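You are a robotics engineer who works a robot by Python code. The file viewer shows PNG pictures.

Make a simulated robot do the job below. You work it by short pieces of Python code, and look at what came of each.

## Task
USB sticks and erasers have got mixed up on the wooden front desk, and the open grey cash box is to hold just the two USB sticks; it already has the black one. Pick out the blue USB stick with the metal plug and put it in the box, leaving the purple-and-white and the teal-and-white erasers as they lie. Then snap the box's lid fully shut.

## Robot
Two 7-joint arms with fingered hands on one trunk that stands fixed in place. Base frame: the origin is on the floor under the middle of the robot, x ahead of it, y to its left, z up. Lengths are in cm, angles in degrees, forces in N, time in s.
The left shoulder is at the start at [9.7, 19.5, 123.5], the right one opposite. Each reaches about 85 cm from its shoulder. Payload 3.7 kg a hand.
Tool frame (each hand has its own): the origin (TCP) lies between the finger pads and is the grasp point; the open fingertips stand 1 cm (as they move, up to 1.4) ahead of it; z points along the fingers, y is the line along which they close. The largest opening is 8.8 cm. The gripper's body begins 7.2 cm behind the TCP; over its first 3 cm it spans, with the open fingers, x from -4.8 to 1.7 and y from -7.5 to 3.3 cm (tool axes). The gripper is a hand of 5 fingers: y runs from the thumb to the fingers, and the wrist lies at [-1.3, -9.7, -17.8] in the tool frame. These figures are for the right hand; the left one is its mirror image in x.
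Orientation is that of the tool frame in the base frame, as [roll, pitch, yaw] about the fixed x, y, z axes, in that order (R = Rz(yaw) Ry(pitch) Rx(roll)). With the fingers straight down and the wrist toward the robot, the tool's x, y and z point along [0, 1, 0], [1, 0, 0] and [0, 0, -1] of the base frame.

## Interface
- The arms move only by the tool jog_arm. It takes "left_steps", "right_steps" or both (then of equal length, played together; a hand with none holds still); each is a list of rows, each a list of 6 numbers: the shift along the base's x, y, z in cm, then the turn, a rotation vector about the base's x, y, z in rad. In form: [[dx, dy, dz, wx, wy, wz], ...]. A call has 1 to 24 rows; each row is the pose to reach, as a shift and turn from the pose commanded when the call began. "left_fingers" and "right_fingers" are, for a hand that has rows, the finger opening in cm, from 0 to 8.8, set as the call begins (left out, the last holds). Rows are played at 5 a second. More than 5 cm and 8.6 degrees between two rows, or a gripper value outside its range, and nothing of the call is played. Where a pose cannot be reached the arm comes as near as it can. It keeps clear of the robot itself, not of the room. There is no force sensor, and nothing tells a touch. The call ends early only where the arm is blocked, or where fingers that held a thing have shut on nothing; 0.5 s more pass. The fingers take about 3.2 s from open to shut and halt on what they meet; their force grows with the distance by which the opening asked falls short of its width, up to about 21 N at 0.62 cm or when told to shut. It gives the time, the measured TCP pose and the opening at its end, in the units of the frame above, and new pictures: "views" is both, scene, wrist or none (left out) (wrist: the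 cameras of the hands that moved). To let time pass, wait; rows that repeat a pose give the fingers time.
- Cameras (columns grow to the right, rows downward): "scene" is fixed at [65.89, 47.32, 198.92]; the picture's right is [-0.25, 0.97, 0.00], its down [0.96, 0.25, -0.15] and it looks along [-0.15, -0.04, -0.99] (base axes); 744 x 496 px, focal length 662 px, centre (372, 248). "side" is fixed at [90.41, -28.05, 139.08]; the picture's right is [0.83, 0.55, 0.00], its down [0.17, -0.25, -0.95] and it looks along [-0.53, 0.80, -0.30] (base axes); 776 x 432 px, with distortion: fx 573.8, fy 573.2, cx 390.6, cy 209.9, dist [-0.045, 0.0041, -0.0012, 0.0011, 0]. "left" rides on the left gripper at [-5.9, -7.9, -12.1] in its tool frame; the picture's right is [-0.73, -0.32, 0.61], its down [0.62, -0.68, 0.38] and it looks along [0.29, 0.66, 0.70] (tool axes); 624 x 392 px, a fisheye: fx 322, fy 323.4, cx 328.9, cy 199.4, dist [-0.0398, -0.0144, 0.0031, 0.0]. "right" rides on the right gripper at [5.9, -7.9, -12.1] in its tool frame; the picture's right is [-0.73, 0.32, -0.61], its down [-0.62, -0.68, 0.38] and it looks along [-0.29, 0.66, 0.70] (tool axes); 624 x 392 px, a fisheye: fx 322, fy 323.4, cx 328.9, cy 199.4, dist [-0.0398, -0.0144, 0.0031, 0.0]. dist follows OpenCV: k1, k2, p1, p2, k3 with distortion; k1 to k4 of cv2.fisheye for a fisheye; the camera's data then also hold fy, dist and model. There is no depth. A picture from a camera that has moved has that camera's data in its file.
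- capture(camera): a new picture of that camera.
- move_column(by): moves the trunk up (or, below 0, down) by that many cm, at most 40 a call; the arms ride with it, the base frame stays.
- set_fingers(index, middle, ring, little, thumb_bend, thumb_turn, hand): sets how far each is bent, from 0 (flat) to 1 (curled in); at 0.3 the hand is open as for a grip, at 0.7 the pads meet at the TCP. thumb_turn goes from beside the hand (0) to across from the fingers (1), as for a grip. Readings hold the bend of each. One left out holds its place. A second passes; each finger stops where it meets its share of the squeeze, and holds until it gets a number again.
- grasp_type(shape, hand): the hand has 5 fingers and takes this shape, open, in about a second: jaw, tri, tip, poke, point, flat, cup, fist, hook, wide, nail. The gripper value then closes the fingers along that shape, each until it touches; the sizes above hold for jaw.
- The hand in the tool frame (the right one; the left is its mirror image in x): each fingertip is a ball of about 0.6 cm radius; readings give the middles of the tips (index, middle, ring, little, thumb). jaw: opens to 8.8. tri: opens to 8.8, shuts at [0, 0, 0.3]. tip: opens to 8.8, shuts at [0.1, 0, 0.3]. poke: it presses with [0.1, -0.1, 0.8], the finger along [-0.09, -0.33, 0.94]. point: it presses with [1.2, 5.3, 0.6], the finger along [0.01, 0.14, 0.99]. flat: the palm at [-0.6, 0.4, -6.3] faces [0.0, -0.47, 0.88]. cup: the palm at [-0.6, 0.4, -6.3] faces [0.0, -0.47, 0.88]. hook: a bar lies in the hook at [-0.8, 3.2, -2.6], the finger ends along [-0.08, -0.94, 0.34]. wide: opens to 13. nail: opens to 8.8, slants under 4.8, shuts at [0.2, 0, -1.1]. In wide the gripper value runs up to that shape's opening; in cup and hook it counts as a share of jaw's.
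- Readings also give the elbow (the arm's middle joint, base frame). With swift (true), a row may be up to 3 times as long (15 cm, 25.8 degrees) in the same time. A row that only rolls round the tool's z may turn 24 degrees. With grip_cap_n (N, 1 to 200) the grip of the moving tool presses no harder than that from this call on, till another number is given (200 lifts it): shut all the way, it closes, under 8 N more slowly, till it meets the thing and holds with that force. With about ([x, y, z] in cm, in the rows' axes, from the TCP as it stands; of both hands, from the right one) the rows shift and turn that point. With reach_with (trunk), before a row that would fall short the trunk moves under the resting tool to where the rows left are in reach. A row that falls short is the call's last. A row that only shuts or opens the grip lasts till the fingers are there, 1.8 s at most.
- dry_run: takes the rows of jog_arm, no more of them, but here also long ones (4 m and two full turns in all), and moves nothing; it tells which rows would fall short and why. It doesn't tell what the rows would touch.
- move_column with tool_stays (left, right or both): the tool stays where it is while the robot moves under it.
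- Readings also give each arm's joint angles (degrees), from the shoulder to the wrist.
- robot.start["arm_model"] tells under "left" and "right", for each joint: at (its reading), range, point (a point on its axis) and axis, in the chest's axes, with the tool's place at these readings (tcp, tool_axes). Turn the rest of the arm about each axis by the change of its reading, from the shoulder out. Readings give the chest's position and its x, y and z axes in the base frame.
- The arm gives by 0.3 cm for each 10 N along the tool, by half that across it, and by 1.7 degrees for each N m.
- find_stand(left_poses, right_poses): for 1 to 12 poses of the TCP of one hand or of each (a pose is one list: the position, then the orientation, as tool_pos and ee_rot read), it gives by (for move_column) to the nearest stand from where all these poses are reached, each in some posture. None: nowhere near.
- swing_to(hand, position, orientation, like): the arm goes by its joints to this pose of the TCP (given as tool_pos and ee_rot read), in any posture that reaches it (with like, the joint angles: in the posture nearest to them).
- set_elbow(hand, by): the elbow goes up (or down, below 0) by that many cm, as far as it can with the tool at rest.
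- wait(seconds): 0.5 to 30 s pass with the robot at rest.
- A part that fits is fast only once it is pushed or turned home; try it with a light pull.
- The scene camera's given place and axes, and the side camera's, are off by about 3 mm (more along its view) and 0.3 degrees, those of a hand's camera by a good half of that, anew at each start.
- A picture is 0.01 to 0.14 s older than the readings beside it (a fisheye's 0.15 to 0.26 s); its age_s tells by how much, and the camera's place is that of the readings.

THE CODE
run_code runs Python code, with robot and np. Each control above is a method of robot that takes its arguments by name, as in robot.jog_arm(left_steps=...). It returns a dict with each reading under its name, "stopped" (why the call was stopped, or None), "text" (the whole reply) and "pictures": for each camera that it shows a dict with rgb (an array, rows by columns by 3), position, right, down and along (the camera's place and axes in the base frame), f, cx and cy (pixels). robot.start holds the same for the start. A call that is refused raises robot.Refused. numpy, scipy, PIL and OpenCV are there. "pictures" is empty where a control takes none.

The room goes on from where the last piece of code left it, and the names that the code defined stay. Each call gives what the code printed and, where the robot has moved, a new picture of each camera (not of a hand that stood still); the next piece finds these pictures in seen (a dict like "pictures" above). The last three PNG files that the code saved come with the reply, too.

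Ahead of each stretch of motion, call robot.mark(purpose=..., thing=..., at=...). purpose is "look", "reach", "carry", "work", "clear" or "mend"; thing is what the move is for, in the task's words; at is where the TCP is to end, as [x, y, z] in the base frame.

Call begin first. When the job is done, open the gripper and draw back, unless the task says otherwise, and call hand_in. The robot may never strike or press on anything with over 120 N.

Request:
begin()

```text
The code runs in /workdir/runs/start0.
time_s: 0.0
left_tool_pos: [33.32, 47.96, 132.03]
left_ee_rot: [180.0, 0.1, 89.9]
left_gripper_width: 8.79
left_shape: jaw
left_bend: [0.3, 0.3, 0.3, 0.3, 0.3, 0.97]
left_fingertips: [[-0.49, 4.89, 0.15], [0.87, 4.95, 0.25], [2.29, 4.99, 0.01], [3.57, 4.81, -1.64], [-0.04, -5.02, 0.12]]
left_joint angles: [-12.2, 83.3, 83.9, 109.2, 95.3, -115.2, 13.8]
left_elbow: [9.47, 53.11, 122.31]
right_tool_pos: [42.82, 5.38, 123.68]
right_ee_rot: [-179.9, -0.1, 90.0]
right_gripper_width: 8.77
right_shape: jaw
right_bend: [0.3, 0.3, 0.3, 0.3, 0.3, 0.97]
right_fingertips: [[0.46, 4.9, 0.19], [-0.9, 5.0, 0.35], [-2.27, 5.01, -0.02], [-3.57, 4.83, -1.58], [0.03, -4.95, 0.09]]
right_joint angles: [116.3, 14.3, -71.0, 118.9, -100.8, 111.0, -80.6]
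right_elbow: [40.82, -24.87, 134.31]
trunk travel left (down, up): [-25.3, 16.2]
chest position: [7.82, 0.02, 123.76]
chest axes: [[0.9874, 0.0, -0.1581], [0.0, 1.0, 0.0], [0.1581, 0.0, 0.9874]]
at 0 s; pictures: scene, right, left, side
```

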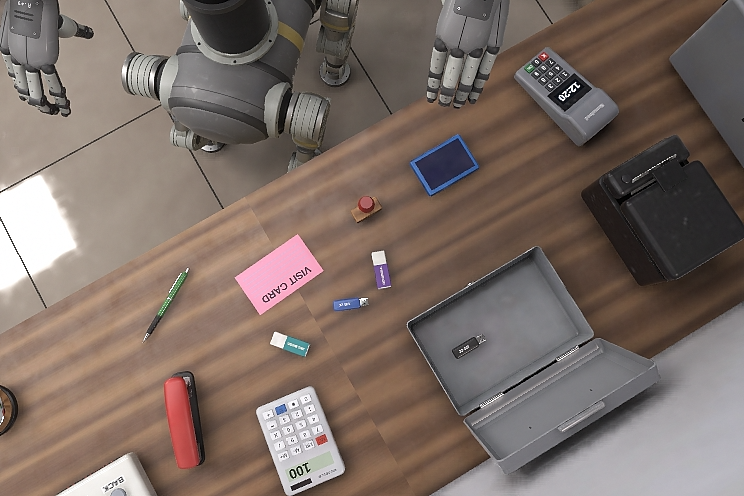

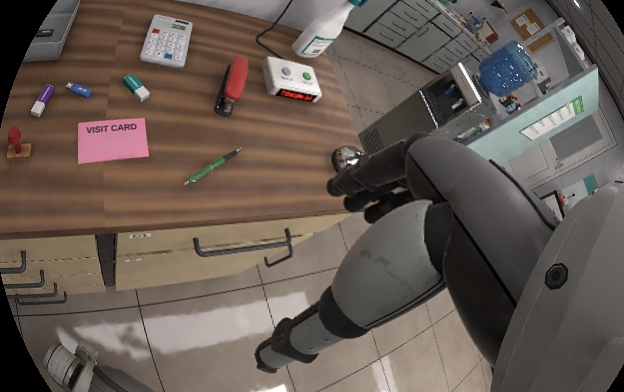

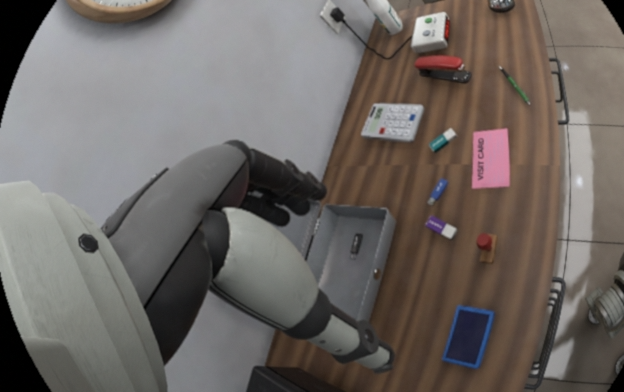

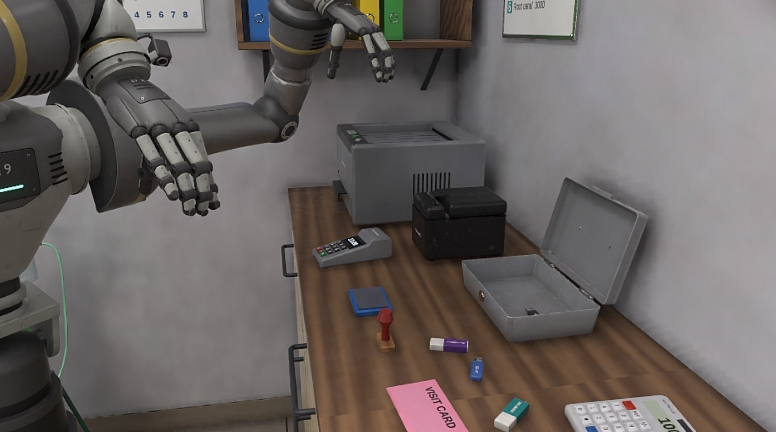

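```python
import cv2, pickle
from PIL import Image
S=robot.start
print(S.keys())
P=S['pictures']
for k,v in P.items():
    print(k,{a:(b if a!='rgb' else b.shape) for a,b in v.items()})
print(S['arm_model'])
def crop(p,box,sc,name):
    im=Image.fromarray(p['rgb']).crop(box)
    im=im.resize((im.width*sc,im.height*sc),Image.BICUBIC); im.save(name)
crop(P['scene'],(310,235,420,335),9,'a.png')
crop(P['scene'],(390,230,680,490),4,'b.png')
crop(P['side'],(410,160,670,400),4,'c.png')
```

```text
dict_keys(['stopped', 'text', 'time_s', 'left_tool_pos', 'left_ee_rot', 'left_gripper_width', 'left_shape', 'left_bend', 'left_fingertips', 'left_joint angles', 'left_elbow', 'right_tool_pos', 'right_ee_rot', 'right_gripper_width', 'right_shape', 'right_bend', 'right_fingertips', 'right_joint angles', 'right_elbow', 'trunk travel left (down, up)', 'chest position', 'chest axes', 'pictures', 'arm_model'])
scene {'position': array([ 65.89,  47.32, 198.92]), 'right': array([-0.2507,  0.9681,  0.    ]), 'down': array([ 0.957 ,  0.2479, -0.1505]), 'along': array([-0.1457, -0.0377, -0.9886]), 'f': 662.1, 'cx': 372.0, 'cy': 248.0, 'age_s': 0.074, 'rgb': (496, 744, 3)}
right {'position': array([ 35.04,  11.07, 135.62]), 'right': array([ 0.3226, -0.7272,  0.6058]), 'down': array([-0.6817, -0.6226, -0.3842]), 'along': array([ 0.6565, -0.2891, -0.6966]), 'f': 322.0, 'cx': 328.9, 'cy': 199.4, 'fy': 323.4, 'dist': array([-0.0398, -0.0144,  0.0031,  0.    ]), 'model': 'fisheye', 'age_s': 0.229, 'rgb': (392, 624, 3)}
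left {'position': array([ 25.51,  42.09, 143.96]), 'right': array([-0.324 , -0.7258, -0.6068]), 'down': array([-0.6818,  0.6238, -0.3821]), 'along': array([ 0.6559,  0.2899, -0.697 ]), 'f': 322.0, 'cx': 328.9, 'cy': 199.4, 'fy': 323.4, 'dist': array([-0.0398, -0.0144,  0.0031,  0.    ]), 'model': 'fisheye', 'age_s': 0.171, 'rgb': (392, 624, 3)}
side {'position': array([ 90.41, -28.05, 139.08]), 'right': array([0.8344, 0.5512, 0.    ]), 'down': array([ 0.1664, -0.2519, -0.9533]), 'along': array([-0.5255,  0.7954, -0.3019]), 'f': 573.8, 'cx': 390.6, 'cy': 209.9, 'fy': 573.2, 'dist': array([-0.045 ,  0.0041, -0.0012,  0.0011,  0.    ]), 'model': 'radial', 'age_s': 0.099, 'rgb': (432, 776, 3)}
{'left': {'at': [-12.22, 83.28, 83.94, 109.21, 95.28, -115.17, 13.81], 'range': [[-66.0, 170.0], [-23.0, 147.0], [-147.0, 147.0], [2.0, 144.0], [-164.0, 164.0], [-115.0, 115.0], [-172.0, 172.0]], 'point': [[2.0, 12.5, 0.0], [2.0, 19.5, 0.0], [1.75, 29.42, -1.14], [2.11, 52.9, -0.98], [5.33, 53.7, 8.75], [11.65, 49.17, 28.14], [15.62, 49.17, 24.32]], 'axis': [[0.0, -1.0, 0.0], [0.9774, 0.0, -0.2116], [0.0248, -0.9931, 0.1144], [0.9497, -0.0123, -0.3128], [-0.3028, 0.2168, -0.928], [-0.1663, -0.9709, -0.1726], [-0.7205, 0.0002, 0.6934]], 'slides': [False, False, False, False, False, False, False], 'tcp': [24.03, 47.91, 12.11], 'tool_axes': [[0.0008, 1.0, 0.0006], [0.9874, -0.0009, 0.1582], [0.1582, 0.0004, -0.9874]]}, 'right': {'at': [116.34, 14.35, -70.96, 118.92, -100.84, 110.96, -80.63], 'range': [[-66.0, 170.0], [-23.0, 147.0], [-147.0, 147.0], [2.0, 144.0], [-164.0, 164.0], [-115.0, 115.0], [-172.0, 172.0]], 'point': [[2.0, -12.5, 0.0], [2.0, -19.5, 0.0], [10.67, -21.97, 4.29], [31.09, -25.0, 15.5], [29.9, -15.26, 18.57], [22.32, 3.99, 21.47], [26.28, 3.99, 17.65]], 'axis': [[0.0, -1.0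, 0.0], [0.4438, 0.0, -0.8961], [0.8682, -0.2478, 0.4299], [-0.4919, -0.316, 0.8113], [-0.3629, 0.9214, 0.1389], [-0.6847, -0.1626, -0.7104], [0.72, 0.0, -0.694]], 'slides': [False, False, False, False, False, False, False], 'tcp': [34.68, 5.25, 5.43], 'tool_axes': [[0.0001, 1.0, 0.0001], [0.9875, -0.0001, 0.1574], [0.1574, 0.0001, -0.9875]]}}
at 0 s; pictures: a.png, b.png, c.png
```

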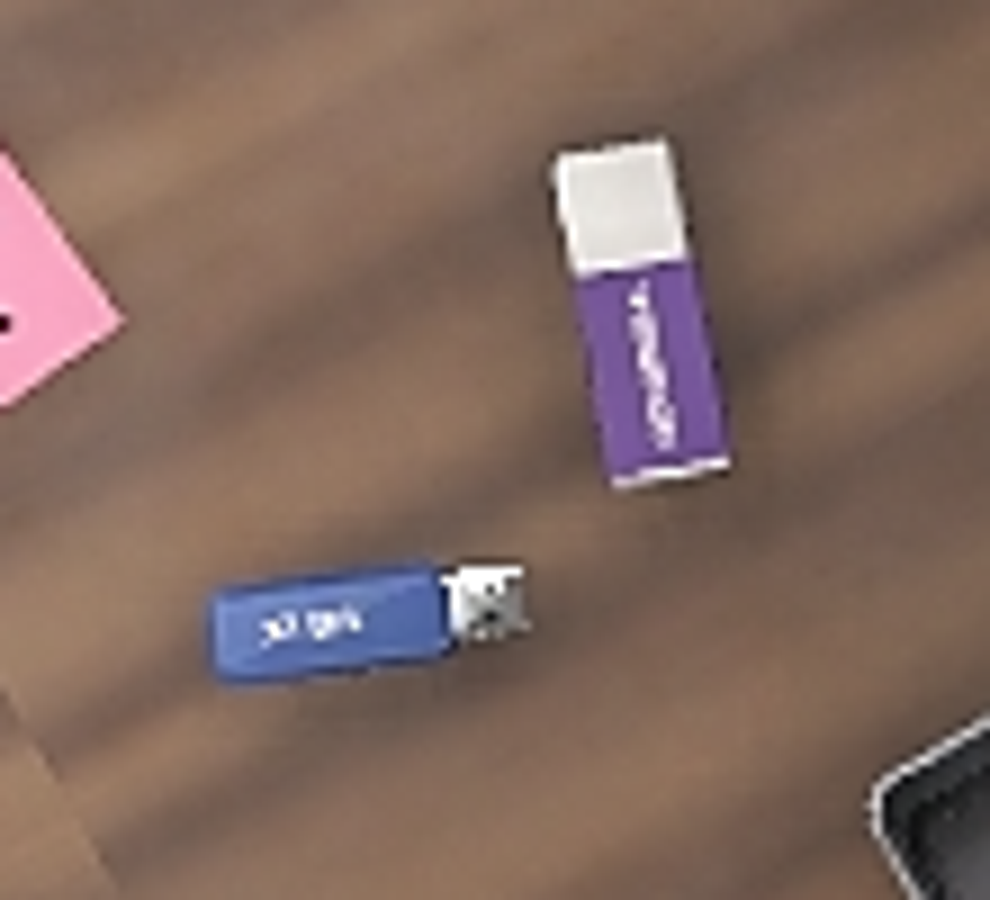

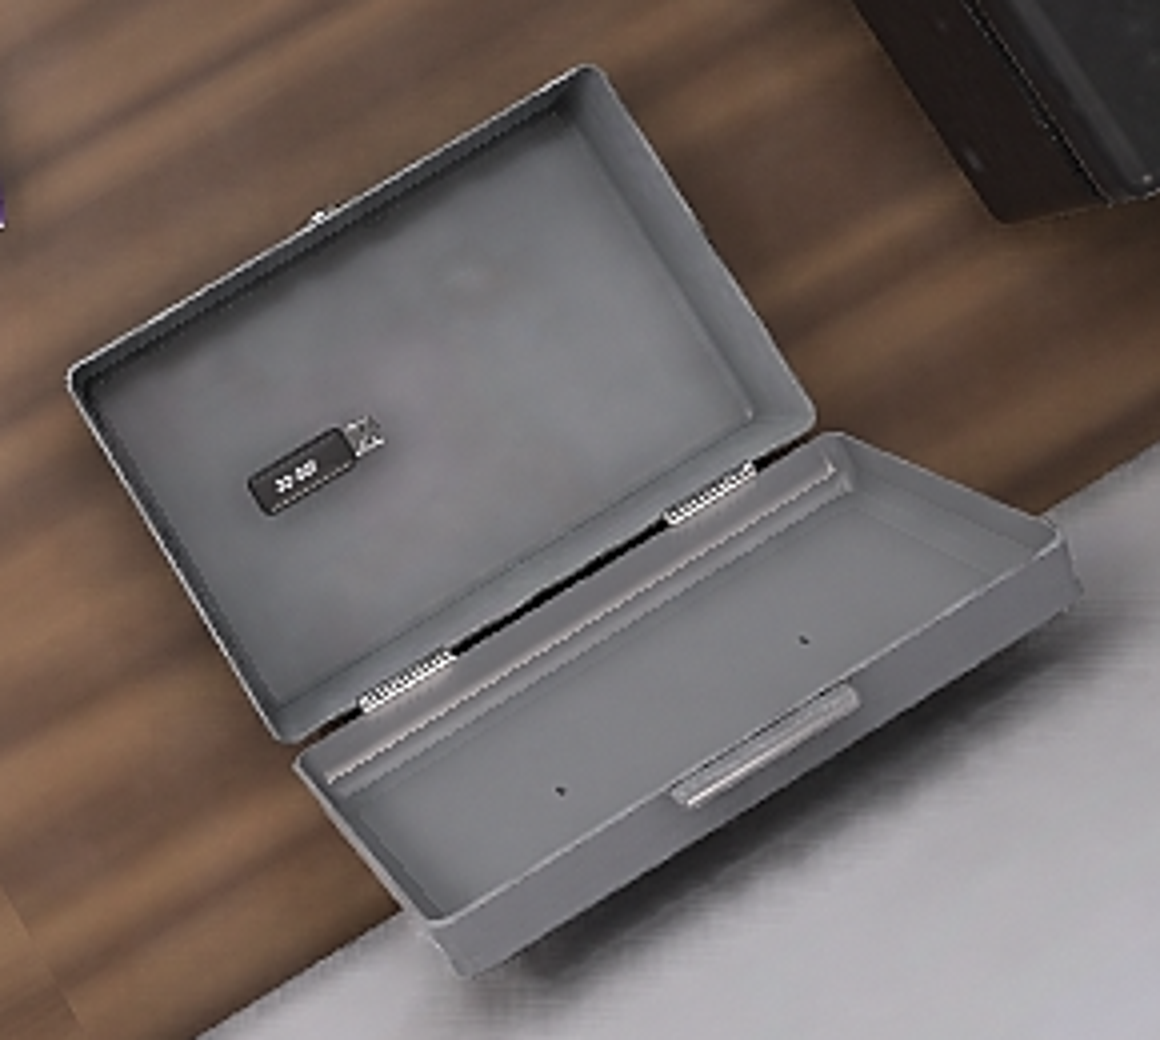

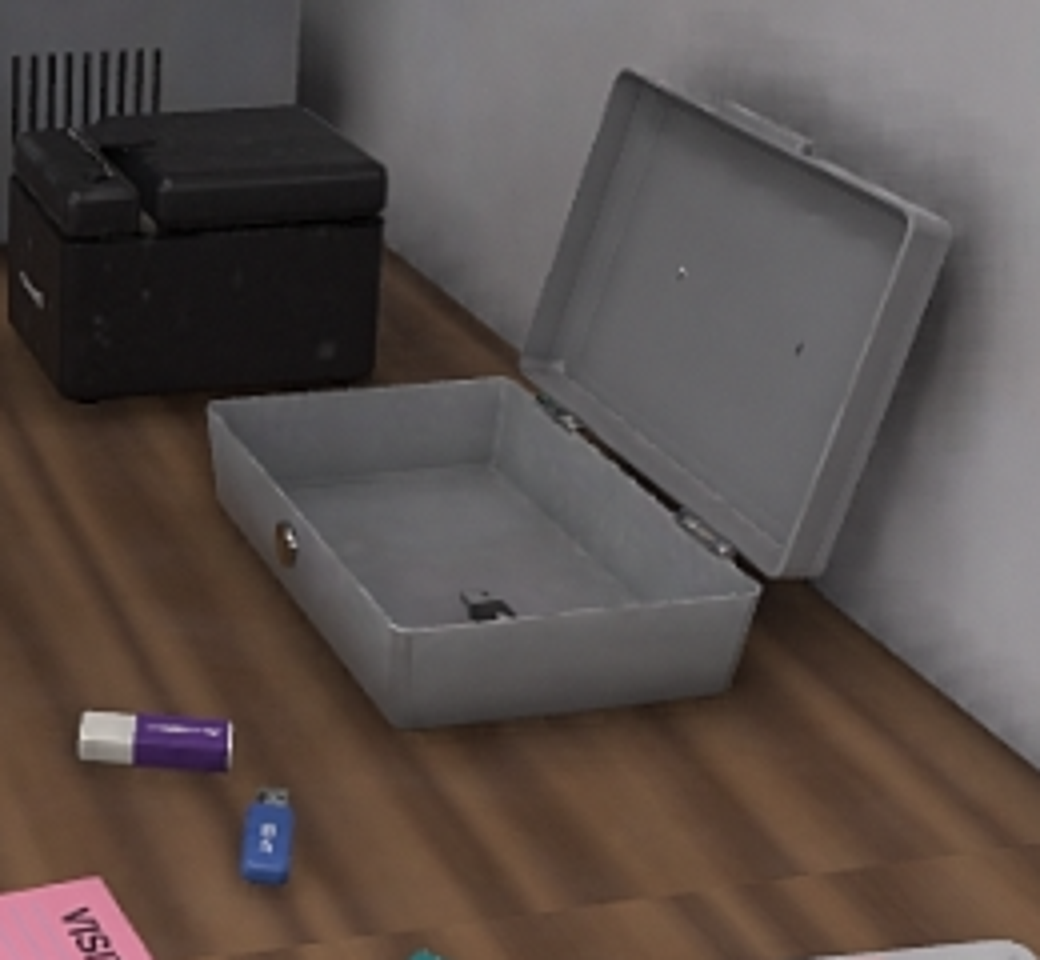

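```python
from scipy.spatial.transform import Rotation as Rot
np.set_printoptions(precision=2,suppress=True)
def Kof(p): return np.array([[p['f'],0,p['cx']],[0,p.get('fy',p['f']),p['cy']],[0,0,1.]])
def ray(p,uv):
    pt=np.array([[uv]],float)
    if p.get('model')=='fisheye': n=cv2.fisheye.undistortPoints(pt,Kof(p),np.array(p['dist'],float))[0,0]
    elif 'dist' in p: n=cv2.undistortPoints(pt,Kof(p),np.array(p['dist'],float))[0,0]
    else: n=[(uv[0]-p['cx'])/p['f'],(uv[1]-p['cy'])/p['f']]
    d=n[0]*p['right']+n[1]*p['down']+p['along']
    return np.array(p['position'],float),d/np.linalg.norm(d)
def proj(p,X):
    X=np.atleast_2d(np.array(X,float))-p['position']
    c=np.stack([X@p['right'],X@p['down'],X@p['along']],1)
    if p.get('model')=='fisheye':
        r=np.hypot(c[:,0],c[:,1]); th=np.arctan2(r,c[:,2]); k=p['dist']
        td=th*(1+k[0]*th**2+k[1]*th**4+k[2]*th**6+k[3]*th**8)
        return np.stack([p['cx']+p['f']*td*c[:,0]/r,p['cy']+p['fy']*td*c[:,1]/r],1)
    return cv2.projectPoints(c,np.zeros(3),np.zeros(3),Kof(p),np.array(p.get('dist',np.zeros(5)),float))[0][:,0]
def tri(*obs):
    A=np.zeros((3,3));b=np.zeros(3)
    for p,uv in obs:
        o,d=ray(p,uv);M=np.eye(3)-np.outer(d,d);A+=M;b+=M@o
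    X=np.linalg.solve(A,b)
    return X,np.array([proj(p,X)[0]-np.array(uv) for p,uv in obs]).ravel()
def onz(p,uv,z):
    o,d=ray(p,uv);return o+d*(z-o[2])/d[2]
# pixel centre convention: crop pixel -> original index
def A(u,v): return (310+u/9-.5,235+v/9-.5)
def B(u,v): return (390+u/4-.5,230+v/4-.5)
def C(u,v): return (410+u/4-.5,160+v/4-.5)
sc,sd,L,Rr=P['scene'],P['side'],P['left'],P['right']
pts={'rimFR':(B(66,378),C(397,633)),'rimFL':(B(592,60),C(207,402)),'rimBL':(B(820,422),C(513,376)),'rimBR':(B(284,748),C(763,592)),
'lidTR':(B(435,925),C(915,210)),'lidTL':(B(1065,528),C(622,68)),'lidTRback':(B(463,980),C(952,225)),'lidBR':(B(293,760),C(775,578)),'lidBL':(B(832,430),C(520,365)),
'rivet1':(B(561,791),C(799,348)),'rivet2':(B(804,640),C(682,271)),'lock':(B(318,214),C(287,543)),
'stick_text':(A(315,625),C(268,838)),'plug':(A(490,602),C(274,796)),'eraser':(A(635,268),C(135,722)),
'card':((298,234.5),C(100,878)),'stampknob':((366,203),(386,312)),'tabR':(B(683,803),C(808,143)),'tabL':(B(855,692),C(728,103))}
T={}
for k,(a,b) in pts.items():
    T[k],e=tri((sc,a),(sd,b));print(k,T[k],e)
crop(L,(300,110,540,330),5,'a.png')
crop(Rr,(0,0,200,180),6,'b.png')
crop(sd,(370,300,560,432),6,'c.png')
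```

```text
rimFR [60.78 51.5  94.59] [-0.01 -0.4   0.38  0.05]
rimFL [43.42 68.74 94.75] [ 0.07  0.24 -0.2  -0.03]
rimBL [55.15 80.39 94.81] [ 0.06  0.15 -0.12 -0.01]
rimBR [72.35 63.01 94.7 ] [ 0.03 -0.47  0.44  0.02]
lidTR [ 75.56  66.51 111.13] [ 0.05  0.14 -0.12  0.  ]
lidTL [ 58.24  83.75 110.92] [ 0.12  0.61 -0.41 -0.02]
lidTRback [ 76.95  67.89 110.37] [ 0.05 -0.93  0.76 -0.03]
lidBR [72.68 63.36 95.29] [ 0.03 -0.38  0.35  0.02]
lidBL [55.38 80.72 95.36] [ 0.05  0.05 -0.04 -0.01]
rivet1 [ 70.85  71.66 102.52] [ 0.02 -0.51  0.42  0.  ]
rivet2 [ 63.58  78.89 102.61] [ 0.02 -0.37  0.28  0.01]
lock [51.96 59.83 92.87] [ 0.12  0.67 -0.61 -0.1 ]
stick_text [60.05 41.17 90.42] [ 0.06  0.36 -0.42 -0.08]
plug [58.86 44.15 90.26] [ 0.08  0.54 -0.6  -0.11]
eraser [52.26 45.16 90.9 ] [ 0.03  0.04 -0.06 -0.01]
card [54.18 32.29 92.56] [  2.4   20.12 -22.52  -6.38]
stampknob [43.97 40.68 95.58] [ 0.17  0.7  -0.72 -0.18]
tabR [ 69.8   73.3  111.38] [ 0.03 -0.29  0.22 -0.  ]
tabL [ 65.05  77.94 111.43] [ 0.05  0.07 -0.05 -0.  ]
at 0 s; pictures: a.png, b.png, c.png
```

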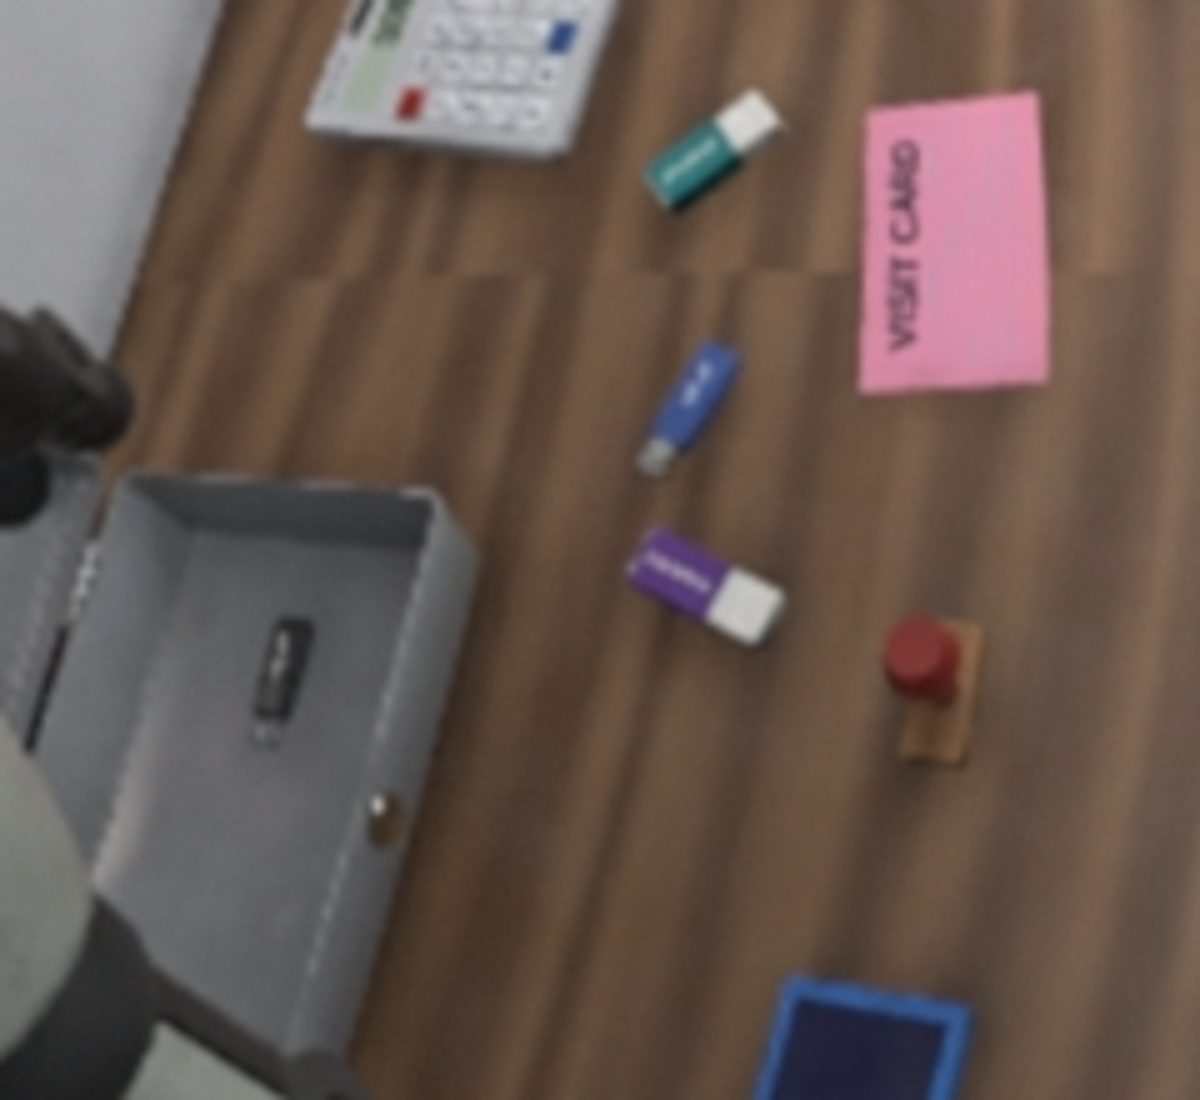

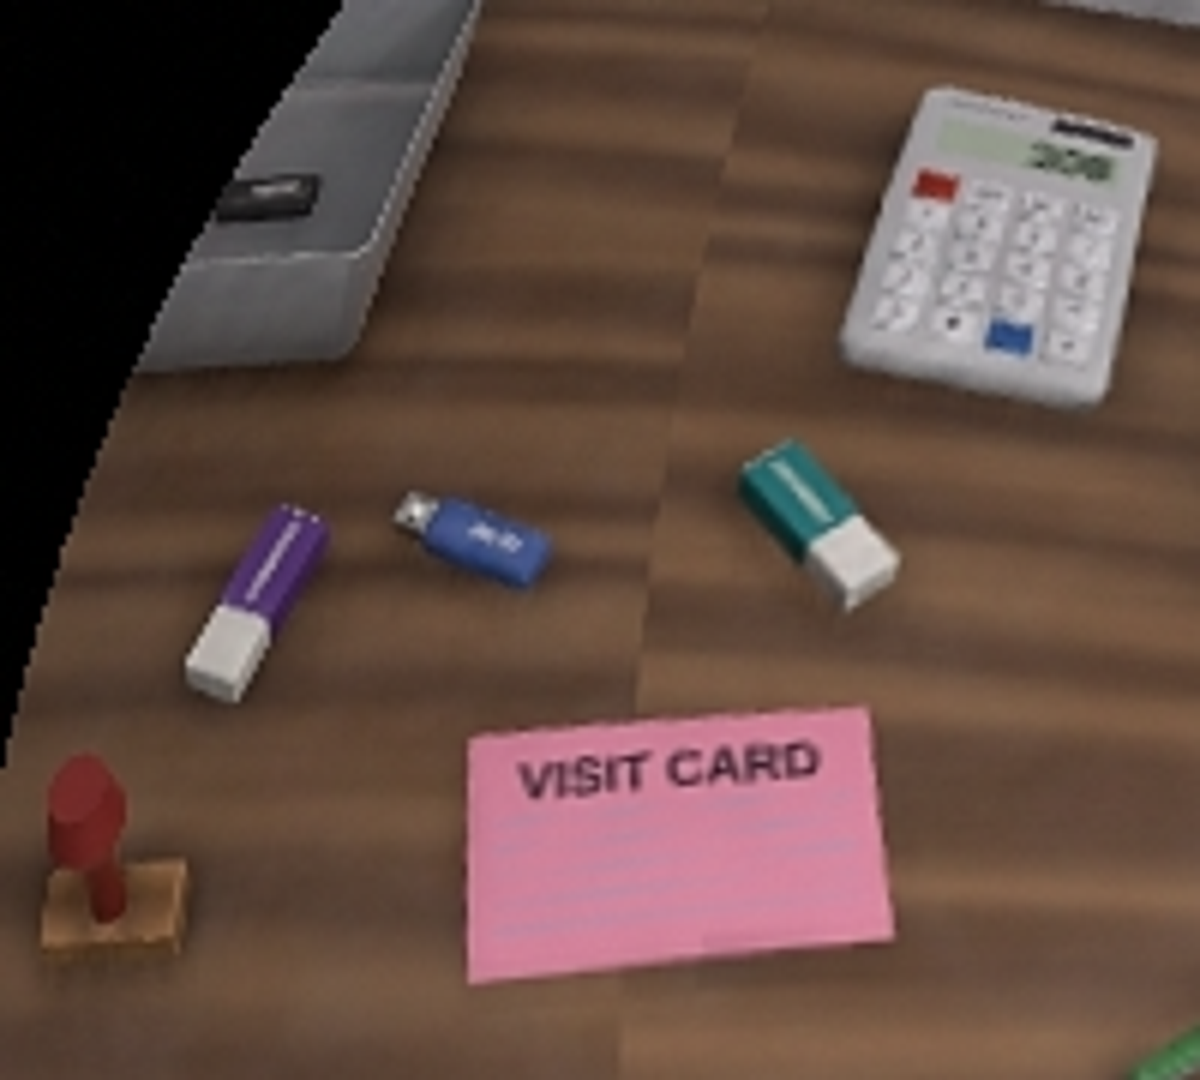

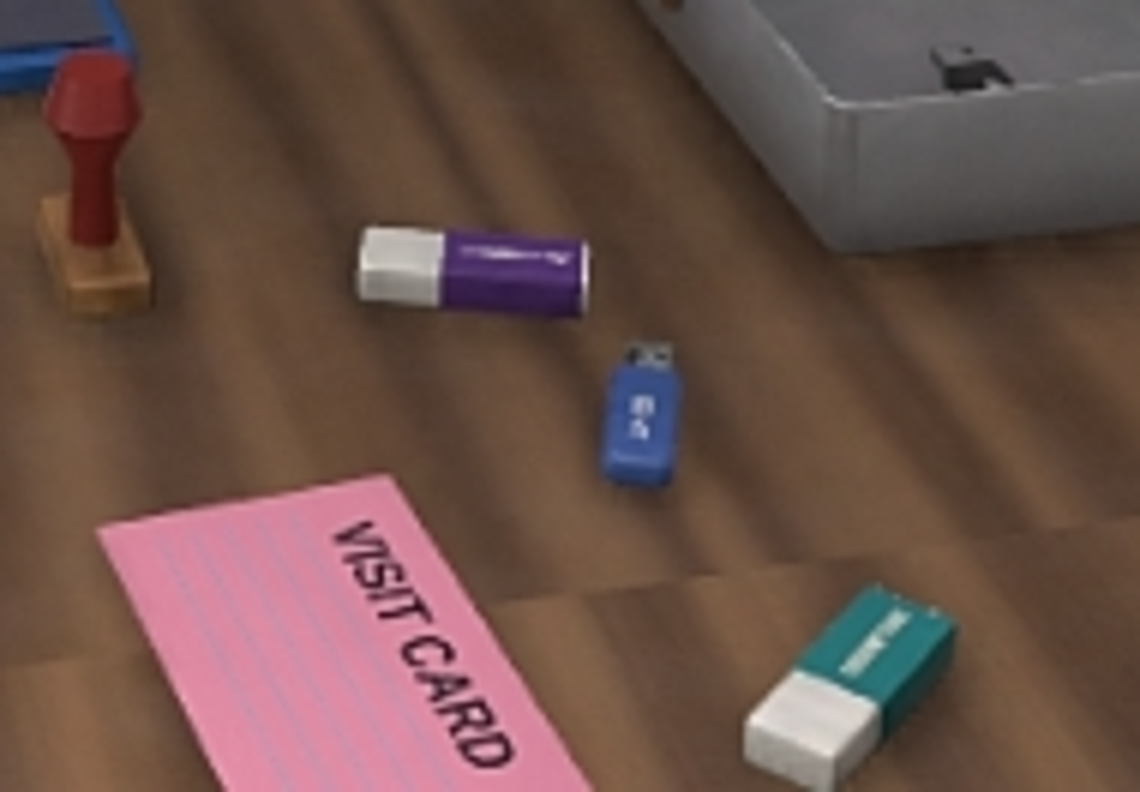

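```python
def Lc(u,v): return (300+u/5-.5,110+v/5-.5)
def Rc(u,v): return (u/6-.5,v/6-.5)
def Sc(u,v): return (370+u/6-.5,300+v/6-.5)
o={'card_a':[(sc,A(126,321)),(sd,Sc(390,474)),(L,Lc(861,393)),(Rr,Rc(469,738))],
'card_b':[(sc,(298.5,234)),(sd,Sc(97,529)),(L,Lc(1047,382)),(Rr,Rc(469,984))],
'text':[(sc,A(313,626)),(sd,Sc(641,417)),(L,Lc(697,383)),(Rr,Rc(496,538))],
'plug':[(sc,A(490,602)),(sd,Sc(650,354)),(L,Lc(656,457)),(Rr,Rc(414,512))],
'rimFR':[(sc,B(68,378)),(sd,Sc(836,104)),(L,Lc(436,491)),(Rr,Rc(366,253))]}
for k,v in o.items():
    print(k,*tri(*v)); print('   fixed',tri(*v[:2])[0],'hands',tri(*v[2:])[0])
z=90.3
for n,uv in dict(c1=(207,597),c2=(219,688),c3=(439,565),c4=(452,655),pl=(527,598)).items(): print(n,onz(sc,A(*uv),z))
for n,uv in dict(e1=(555,153),e2=(667,140),e3=(729,466),e4=(613,488)).items(): print(n,onz(sc,A(*uv),90.8))
# wall line
for uv in [B(200,1038),B(400,905),B(1060,505),B(1158,445)]: print('wall',onz(sc,uv,89.6))
for uv in [C(390,248),C(520,350),C(820,590),C(1038,770)]: print('wall',onz(sd,uv,89.6))
for uv in [B(370,703),B(452,655),B(667,520),B(752,468)]: print('hinge',onz(sc,uv,94.9))
print('black',onz(sc,B(258,497),90.6),onz(sc,B(380,430),90.6))
print('boxbottom',onz(sd,C(400,728),89.6),onz(sd,C(728,692),89.6))
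print('printer',onz(sd,C(65,400),89.6),onz(sd,C(375,380),89.6))
print('teal',onz(sc,(273,337),90.8),onz(sc,(308,350),90.8))
```

```text
card_a [55.2  37.04 89.42] [ 4.79  0.08 -0.32 -0.78  1.12 -2.3   1.54  1.36]
   fixed [55.52 36.35 89.81] hands [55.12 37.49 89.33]
card_b [50.37 31.28 89.28] [ 4.21  0.13  0.13 -0.69  1.2  -1.98  1.6   1.24]
   fixed [50.65 30.68 89.65] hands [50.32 31.69 89.18]
text [59.81 41.82 90.13] [ 4.56 -0.05  0.08 -0.94  1.42 -2.06  1.28  1.16]
   fixed [60.06 41.13 90.44] hands [59.8 42.3 90. ]
plug [58.54 44.88 89.92] [ 4.92 -0.09 -0.4  -0.94  1.44 -2.16  1.5   1.04]
   fixed [58.85 44.15 90.26] hands [58.45 45.37 89.85]
rimFR [60.54 52.17 94.59] [ 4.02 -0.77  0.54 -1.03  1.71 -1.59  1.12  0.72]
   fixed [60.76 51.57 94.72] hands [60.52 52.62 94.54]
c1 [59.99 39.11 90.3 ]
c2 [61.53 39.75 90.3 ]
c3 [58.36 43.05 90.3 ]
c4 [59.89 43.69 90.3 ]
pl [58.54 44.75 90.3 ]
e1 [50.56 43.21 90.8 ]
e2 [49.81 45.14 90.8 ]
e3 [55.33 47.72 90.8 ]
e4 [56.25 45.78 90.8 ]
wall [84.44 63.17 89.6 ]
wall [77.51 69.68 89.6 ]
wall [55.43 92.18 89.6 ]
wall [52.04 95.6  89.6 ]
wall [ 36.1  110.91  89.6 ]
wall [49.94 97.39 89.6 ]
wall [72.41 75.09 89.6 ]
wall [83.67 63.55 89.6 ]
hinge [69.95 65.8  94.9 ]
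hinge [67.4  68.45 94.9 ]
hinge [60.32 75.37 94.9 ]
hinge [57.54 78.15 94.9 ]
black [63.33 60.35 90.6 ] [59.48 64.51 90.6 ]
boxbottom [60.68 52.73 89.6 ] [71.35 63.15 89.6 ]
printer [31.21 75.86 89.6 ] [44.59 88.22 89.6 ]
teal [68.08 31.34 90.8 ] [68.66 37.37 90.8 ]
at 0 s; pictures: none, as the robot has not moved
```

```python
from PIL import ImageDraw
def Rof(e): return Rot.from_euler('xyz',e,degrees=True)
def tipsW(r,h): return np.array(r[h+'_tool_pos'])+Rof(r[h+'_ee_rot']).apply(np.array(r[h+'_fingertips']))
def cropm(p,box,s,name,X=None,lines=None):
    im=Image.fromarray(p['rgb']).crop(box); im=im.resize((im.width*s,im.height*s),Image.BICUBIC); d=ImageDraw.Draw(im)
    f=lambda X:(proj(p,X)+.5-np.array(box[:2]))*s
    if X is not None:
        for u,v in f(X): d.ellipse([u-3,v-3,u+3,v+3],outline=(255,0,0))
    for ln in lines or []:
        d.line([tuple(q) for q in f(ln)],fill=(0,255,0))
    im.save(name)
tw=np.vstack([tipsW(S,'left'),tipsW(S,'right')])
cropm(sc,(400,0,530,130),8,'a.png',tw)
cropm(sc,(0,0,130,130),8,'b.png',tw)
cropm(sd,(90,0,420,230),4,'c.png',tw)
U=np.array([1,1,0])/2**.5; V=np.array([-1,1,0])/2**.5; Z=np.array([0,0,1.])
def W(u,v,z): return u*U+v*V+z*Z
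def uvz(X): X=np.array(X); return np.stack([X@U,X@V,X@Z],-1)
print('desk front',uvz(onz(sc,(0,335),89.4)),uvz(onz(sc,(500,52),89.4)))
def ori(yaw,tilt=0):
    # fingers down, tool y at heading (yaw-90); tilt>0 swings the fingers forward
    return Rof([180,0,yaw])*Rot.from_rotvec([-np.radians(tilt),0,0])
def pose(X,R): return [float(a) for a in X]+[float(a) for a in R.as_euler('xyz',degrees=True)]
print(ori(135,30).as_matrix())
print(robot.find_stand(left_poses=[pose([59.8,42.3,89.5],ori(112.6)),pose(W(87,9,90),ori(135))])['text'])
for t in (0,15,30,45,60):
  for v in (-3,6.5):
    R=ori(135,t); X=W(104,v,110.5)-R.apply([0.9,5,0.3])
    print(t,v,X,robot.find_stand(left_poses=[pose(X,R)])['text'])
```

```text
desk front [ 47.17 -64.58  89.4 ] [47.12 32.28 89.4 ]
[[-0.71  0.61  0.35]
 [ 0.71  0.61  0.35]
 [-0.    0.5  -0.87]]
by: -10.0
0 -3 [ 72.76  67.25 110.8 ] by: None
0 6.5 [ 66.04  73.96 110.8 ] by: None
15 -3 [ 72.83  67.31 109.5 ] by: -20.0
15 6.5 [ 66.11  74.03 109.5 ] by: -20.0
30 -3 [ 73.13  67.61 108.26] by: -20.0
30 6.5 [ 66.41  74.33 108.26] by: -20.0
45 -3 [ 73.65  68.13 107.18] by: -20.0
45 6.5 [ 66.93  74.85 107.18] by: -20.0
60 -3 [ 74.35  68.83 106.32] by: -20.0
60 6.5 [ 67.63  75.55 106.32] by: -20.0
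at 0 s; pictures: scene, side, a.png, b.png, c.png
```

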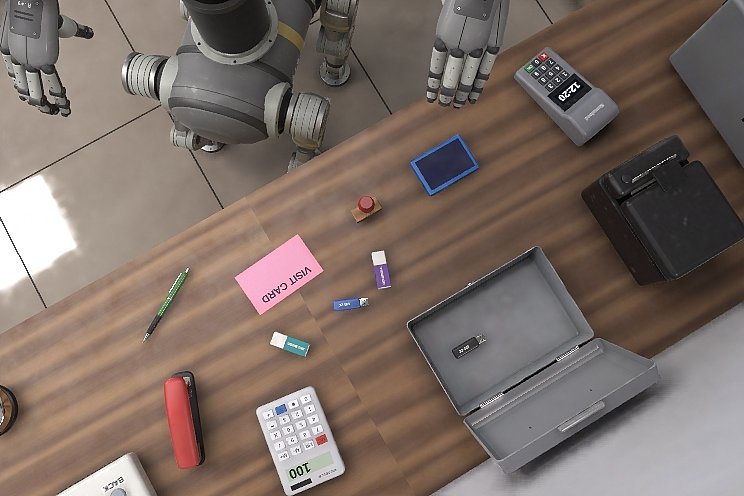

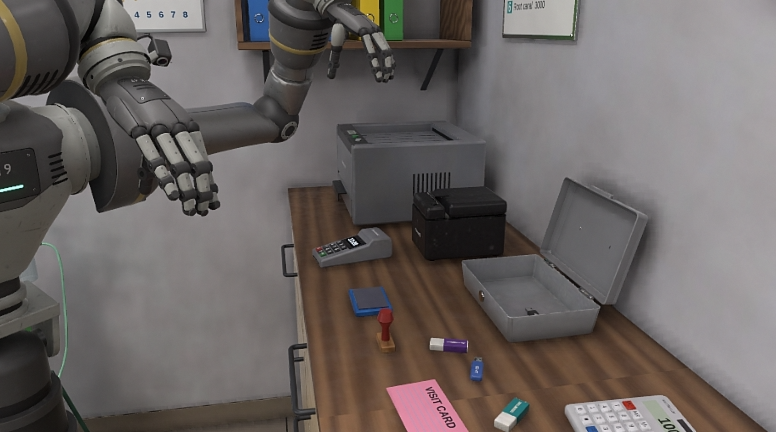

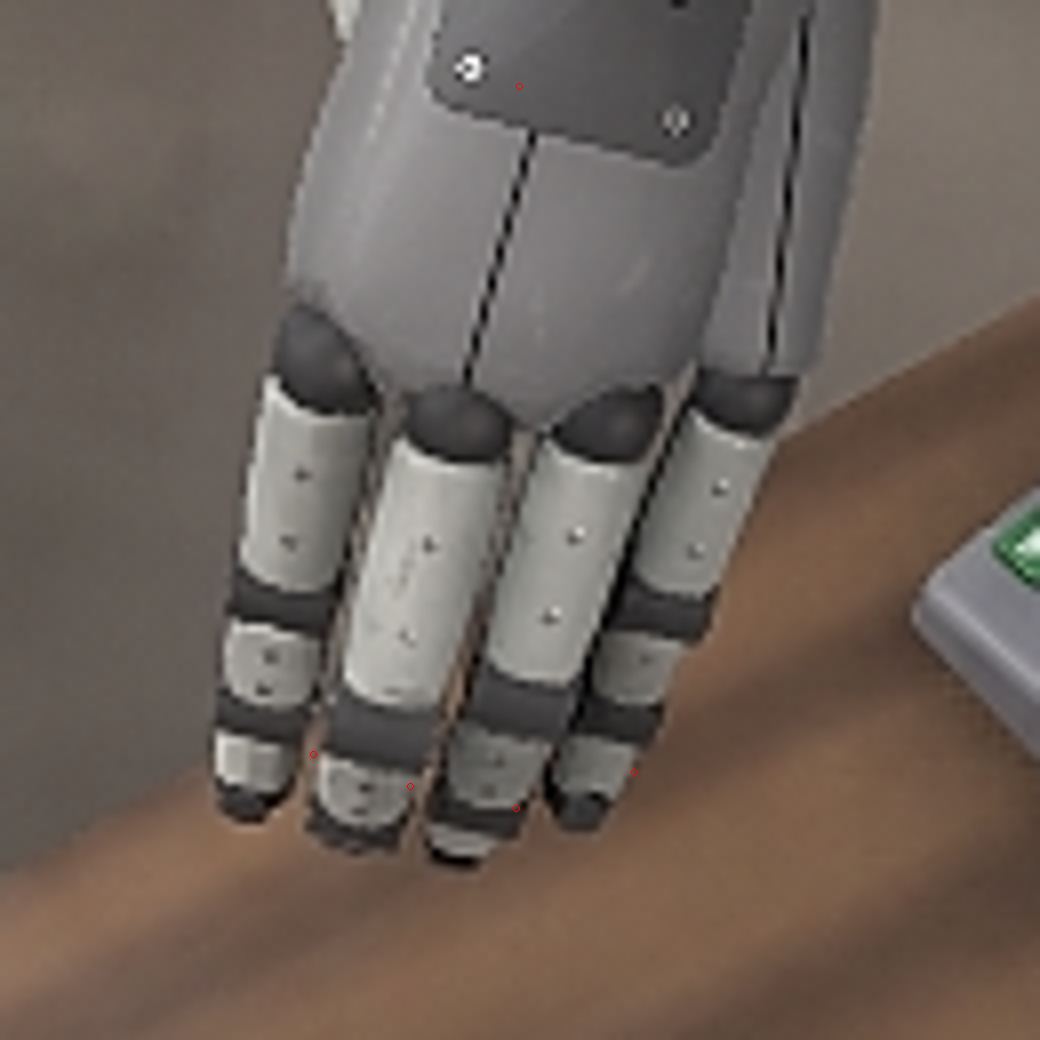

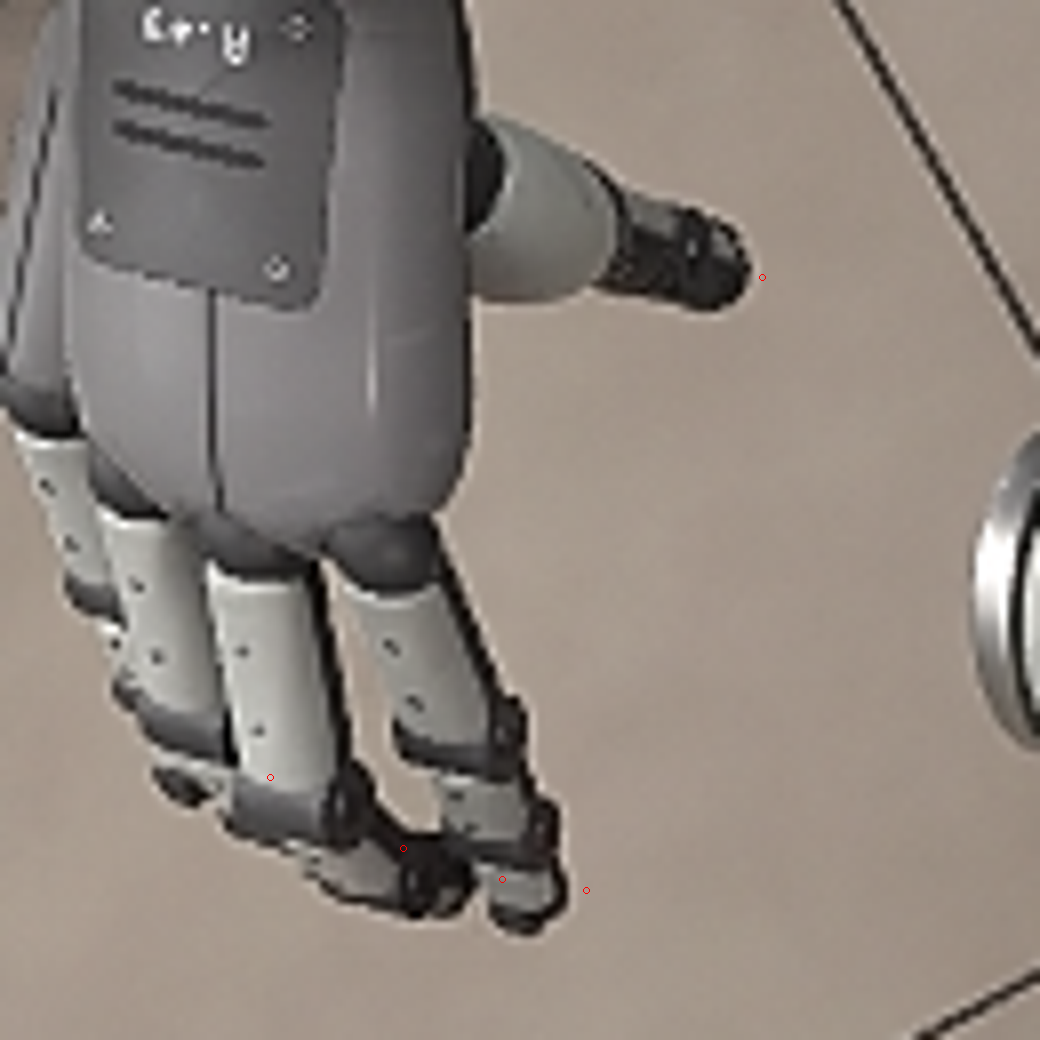

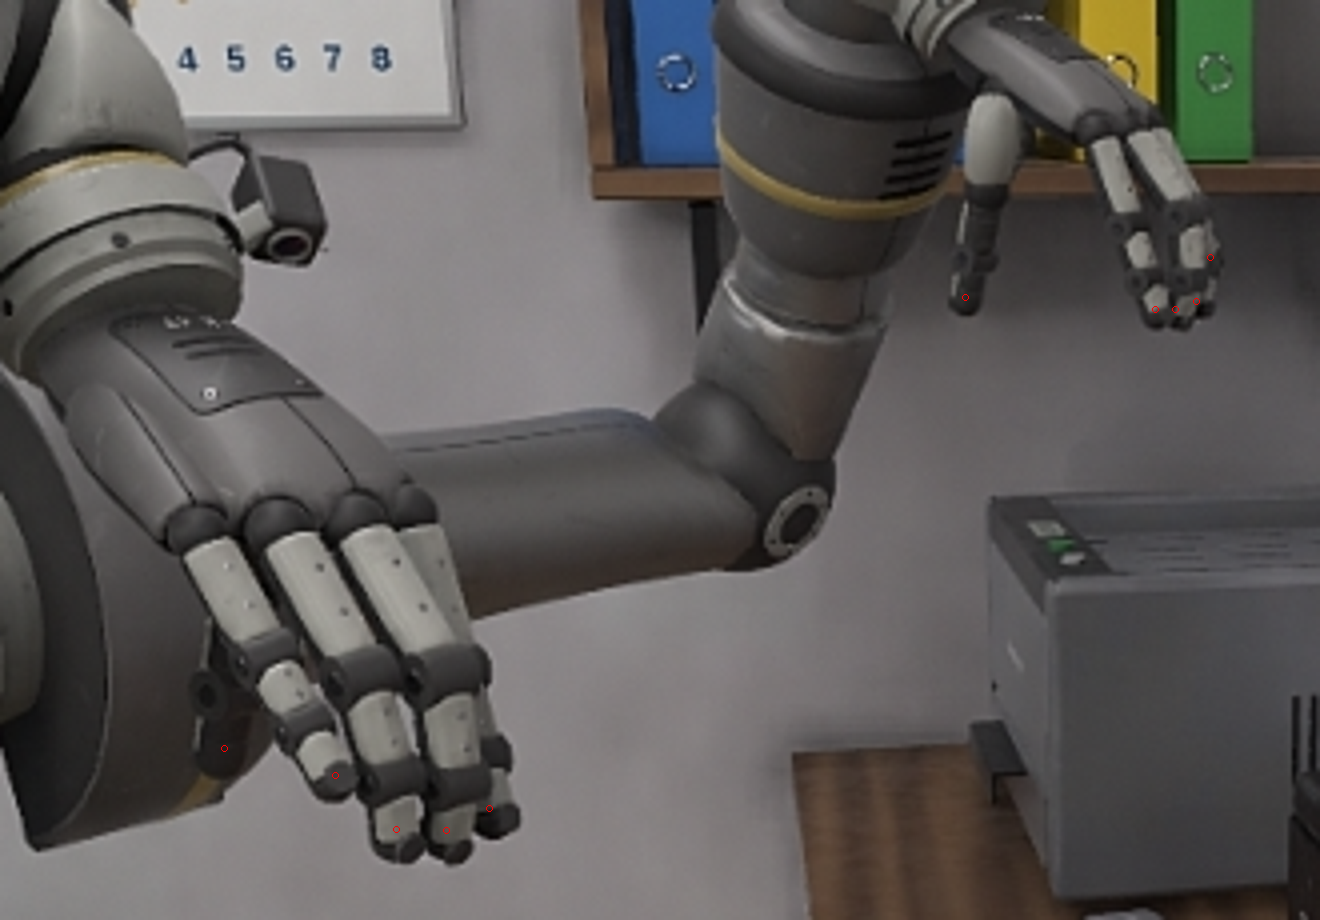

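```python
from scipy.optimize import least_squares
def corr(p,x):
    q=dict(p); M=np.stack([p['right'],p['down'],p['along']],1)
    q['position']=p['position']+M@x[:3]; M2=M@Rot.from_rotvec(np.radians(x[3:])).as_matrix()
    q['right'],q['down'],q['along']=M2.T; return q
for n,p in P.items(): p['name']=n
names=['scene','side','left','right']
obs=dict(o)
for k,(a,b) in pts.items():
    if k not in('card','stick_text','plug','rimFR'): obs[k]=[(sc,a),(sd,b)]
obs['stampknob']+=[(L,Lc(917,651)),(Rr,Rc(82,787))]
obs['rimBR']+=[(L,Lc(122,474))]
obs['card_c']=[(sc,(259.5,314.5)),(L,Lc(867,107)),(Rr,Rc(868,707))]
obs['card_d']=[(sc,(234,278.5)),(L,Lc(1038,91)),(Rr,Rc(895,939))]
tl,tr=tipsW(S,'left'),tipsW(S,'right')
known=[(sc,(400+252/8-.5,780/8-.5),tl[0]),(sc,(400+582/8-.5,795/8-.5),tl[3]),(sc,(708/8-.5,268/8-.5),tr[4]),(sc,(525/8-.5,895/8-.5),tr[0]),
(sd,(90+966/4-.5,299/4-.5),tl[4]),(sd,(90+1156/4-.5,312/4-.5),tl[0]),(sd,(90+334/4-.5,778/4-.5),tr[3]),(sd,(90+398/4-.5,838/4-.5),tr[2]),(sd,(90+449/4-.5,839/4-.5),tr[1]),(sd,(90+496/4-.5,814/4-.5),tr[0])]
def BA():
    keys=list(obs); X0=np.array([tri(*obs[k])[0] for k in keys])
    sig=np.array([[.3,.3,.5,.3,.3,.3]]*2+[[.15,.15,.2,.17,.17,.17]]*2)
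    def res(x):
        c=x[:24].reshape(4,6); X=x[24:].reshape(-1,3); r=[(c/sig).ravel()]; cache={}
        def cp(p):
            if id(p) not in cache: cache[id(p)]=corr(p,c[names.index(p['name'])])
            return cache[id(p)]
        for k,Xi in zip(keys,X):
            for p,uv in obs[k]: r.append((proj(cp(p),Xi)[0]-uv)/0.6)
        for p,uv,Xi in known: r.append((proj(cp(p),Xi)[0]-uv)/1.5)
        return np.concatenate(r)
    s=least_squares(res,np.r_[np.zeros(24),X0.ravel()],loss='soft_l1')
    print('rms',np.sqrt(np.mean(s.fun**2)))
    return dict(zip(names,s.x[:24].reshape(4,6))),dict(zip(keys,s.x[24:].reshape(-1,3)))
cc,T=BA()
print(cc)
for k,v in T.items(): print(k,v,uvz(v))
def fix(p,n): return corr(p,cc[n])
scf,sdf=fix(sc,'scene'),fix(sd,'side')
cs=np.array([onz(scf,A(*uv),89.9) for uv in [(207,597),(219,688),(439,565),(452,655)]]);print(cs,cs.mean(0))
for uv in [B(200,1038),B(400,905),B(1060,505),B(1158,445)]: print('wall',uvz(onz(scf,uv,89.3)))
for uv in [C(390,248),C(520,350),C(820,590),C(1038,770)]: print('wall',uvz(onz(sdf,uv,89.3)))
```

```text
rms 0.4236510465996928
{'scene': array([ 0.08, -0.14, -0.06,  0.  ,  0.55, -0.13]), 'side': array([-0.01, -0.11,  0.03,  0.06, -0.03, -0.09]), 'left': array([ 0.05, -0.02,  0.03, -0.  ,  0.07,  0.01]), 'right': array([ 0.05,  0.15, -0.08, -0.02,  0.02, -0.09])}
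card_a [55.01 37.38 89.29] [ 65.33 -12.47  89.29]
card_b [50.15 31.59 89.15] [ 57.8  -13.12  89.15]
text [59.62 42.17 90.  ] [ 71.98 -12.34  90.  ]
plug [58.36 45.24 89.78] [73.26 -9.28 89.78]
rimFR [60.37 52.57 94.45] [79.86 -5.52 94.45]
rimFL [42.83 69.88 94.49] [79.7  19.12 94.49]
rimBL [54.65 81.62 94.59] [96.36 19.07 94.59]
rimBR [71.99 64.17 94.39] [96.28 -5.53 94.39]
lidTR [ 75.24  67.46 111.1 ] [100.91  -5.5  111.1 ]
lidTL [ 57.77  84.8  110.93] [100.81  19.11 110.93]
lidTRback [ 76.67  68.88 110.33] [102.92  -5.51 110.33]
lidBR [72.33 64.49 95.03] [96.75 -5.54 95.03]
lidBL [54.88 81.95 95.15] [96.76 19.14 95.15]
rivet1 [ 70.51  72.75 102.39] [101.3    1.59 102.39]
rivet2 [ 63.19  80.03 102.5 ] [101.27  11.91 102.5 ]
lock [51.43 60.94 92.55] [79.46  6.72 92.55]
eraser [51.74 46.21 90.48] [69.26 -3.91 90.48]
stampknob [43.4  41.66 95.21] [60.15 -1.23 95.21]
tabR [ 69.46  74.29 111.37] [101.65   3.41 111.37]
tabL [ 64.67  78.95 111.44] [101.55  10.1  111.44]
card_c [64.72 29.12 89.5 ] [ 66.36 -25.17  89.5 ]
card_d [60.02 23.31 89.09] [ 58.92 -25.96  89.09]
[[59.56 40.16 89.9 ]
 [61.1  40.81 89.9 ]
 [57.92 44.12 89.9 ]
 [59.45 44.77 89.9 ]] [59.51 42.46 89.9 ]
wall [104.97 -13.96  89.3 ]
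wall [104.68  -4.4   89.3 ]
wall [105.01  27.38  89.3 ]
wall [105.05  32.25  89.3 ]
wall [104.61  54.69  89.3 ]
wall [104.84  35.08  89.3 ]
wall [104.97   3.02  89.3 ]
wall [104.77 -13.3   89.3 ]
at 0 s; pictures: none, as the robot has not moved
```

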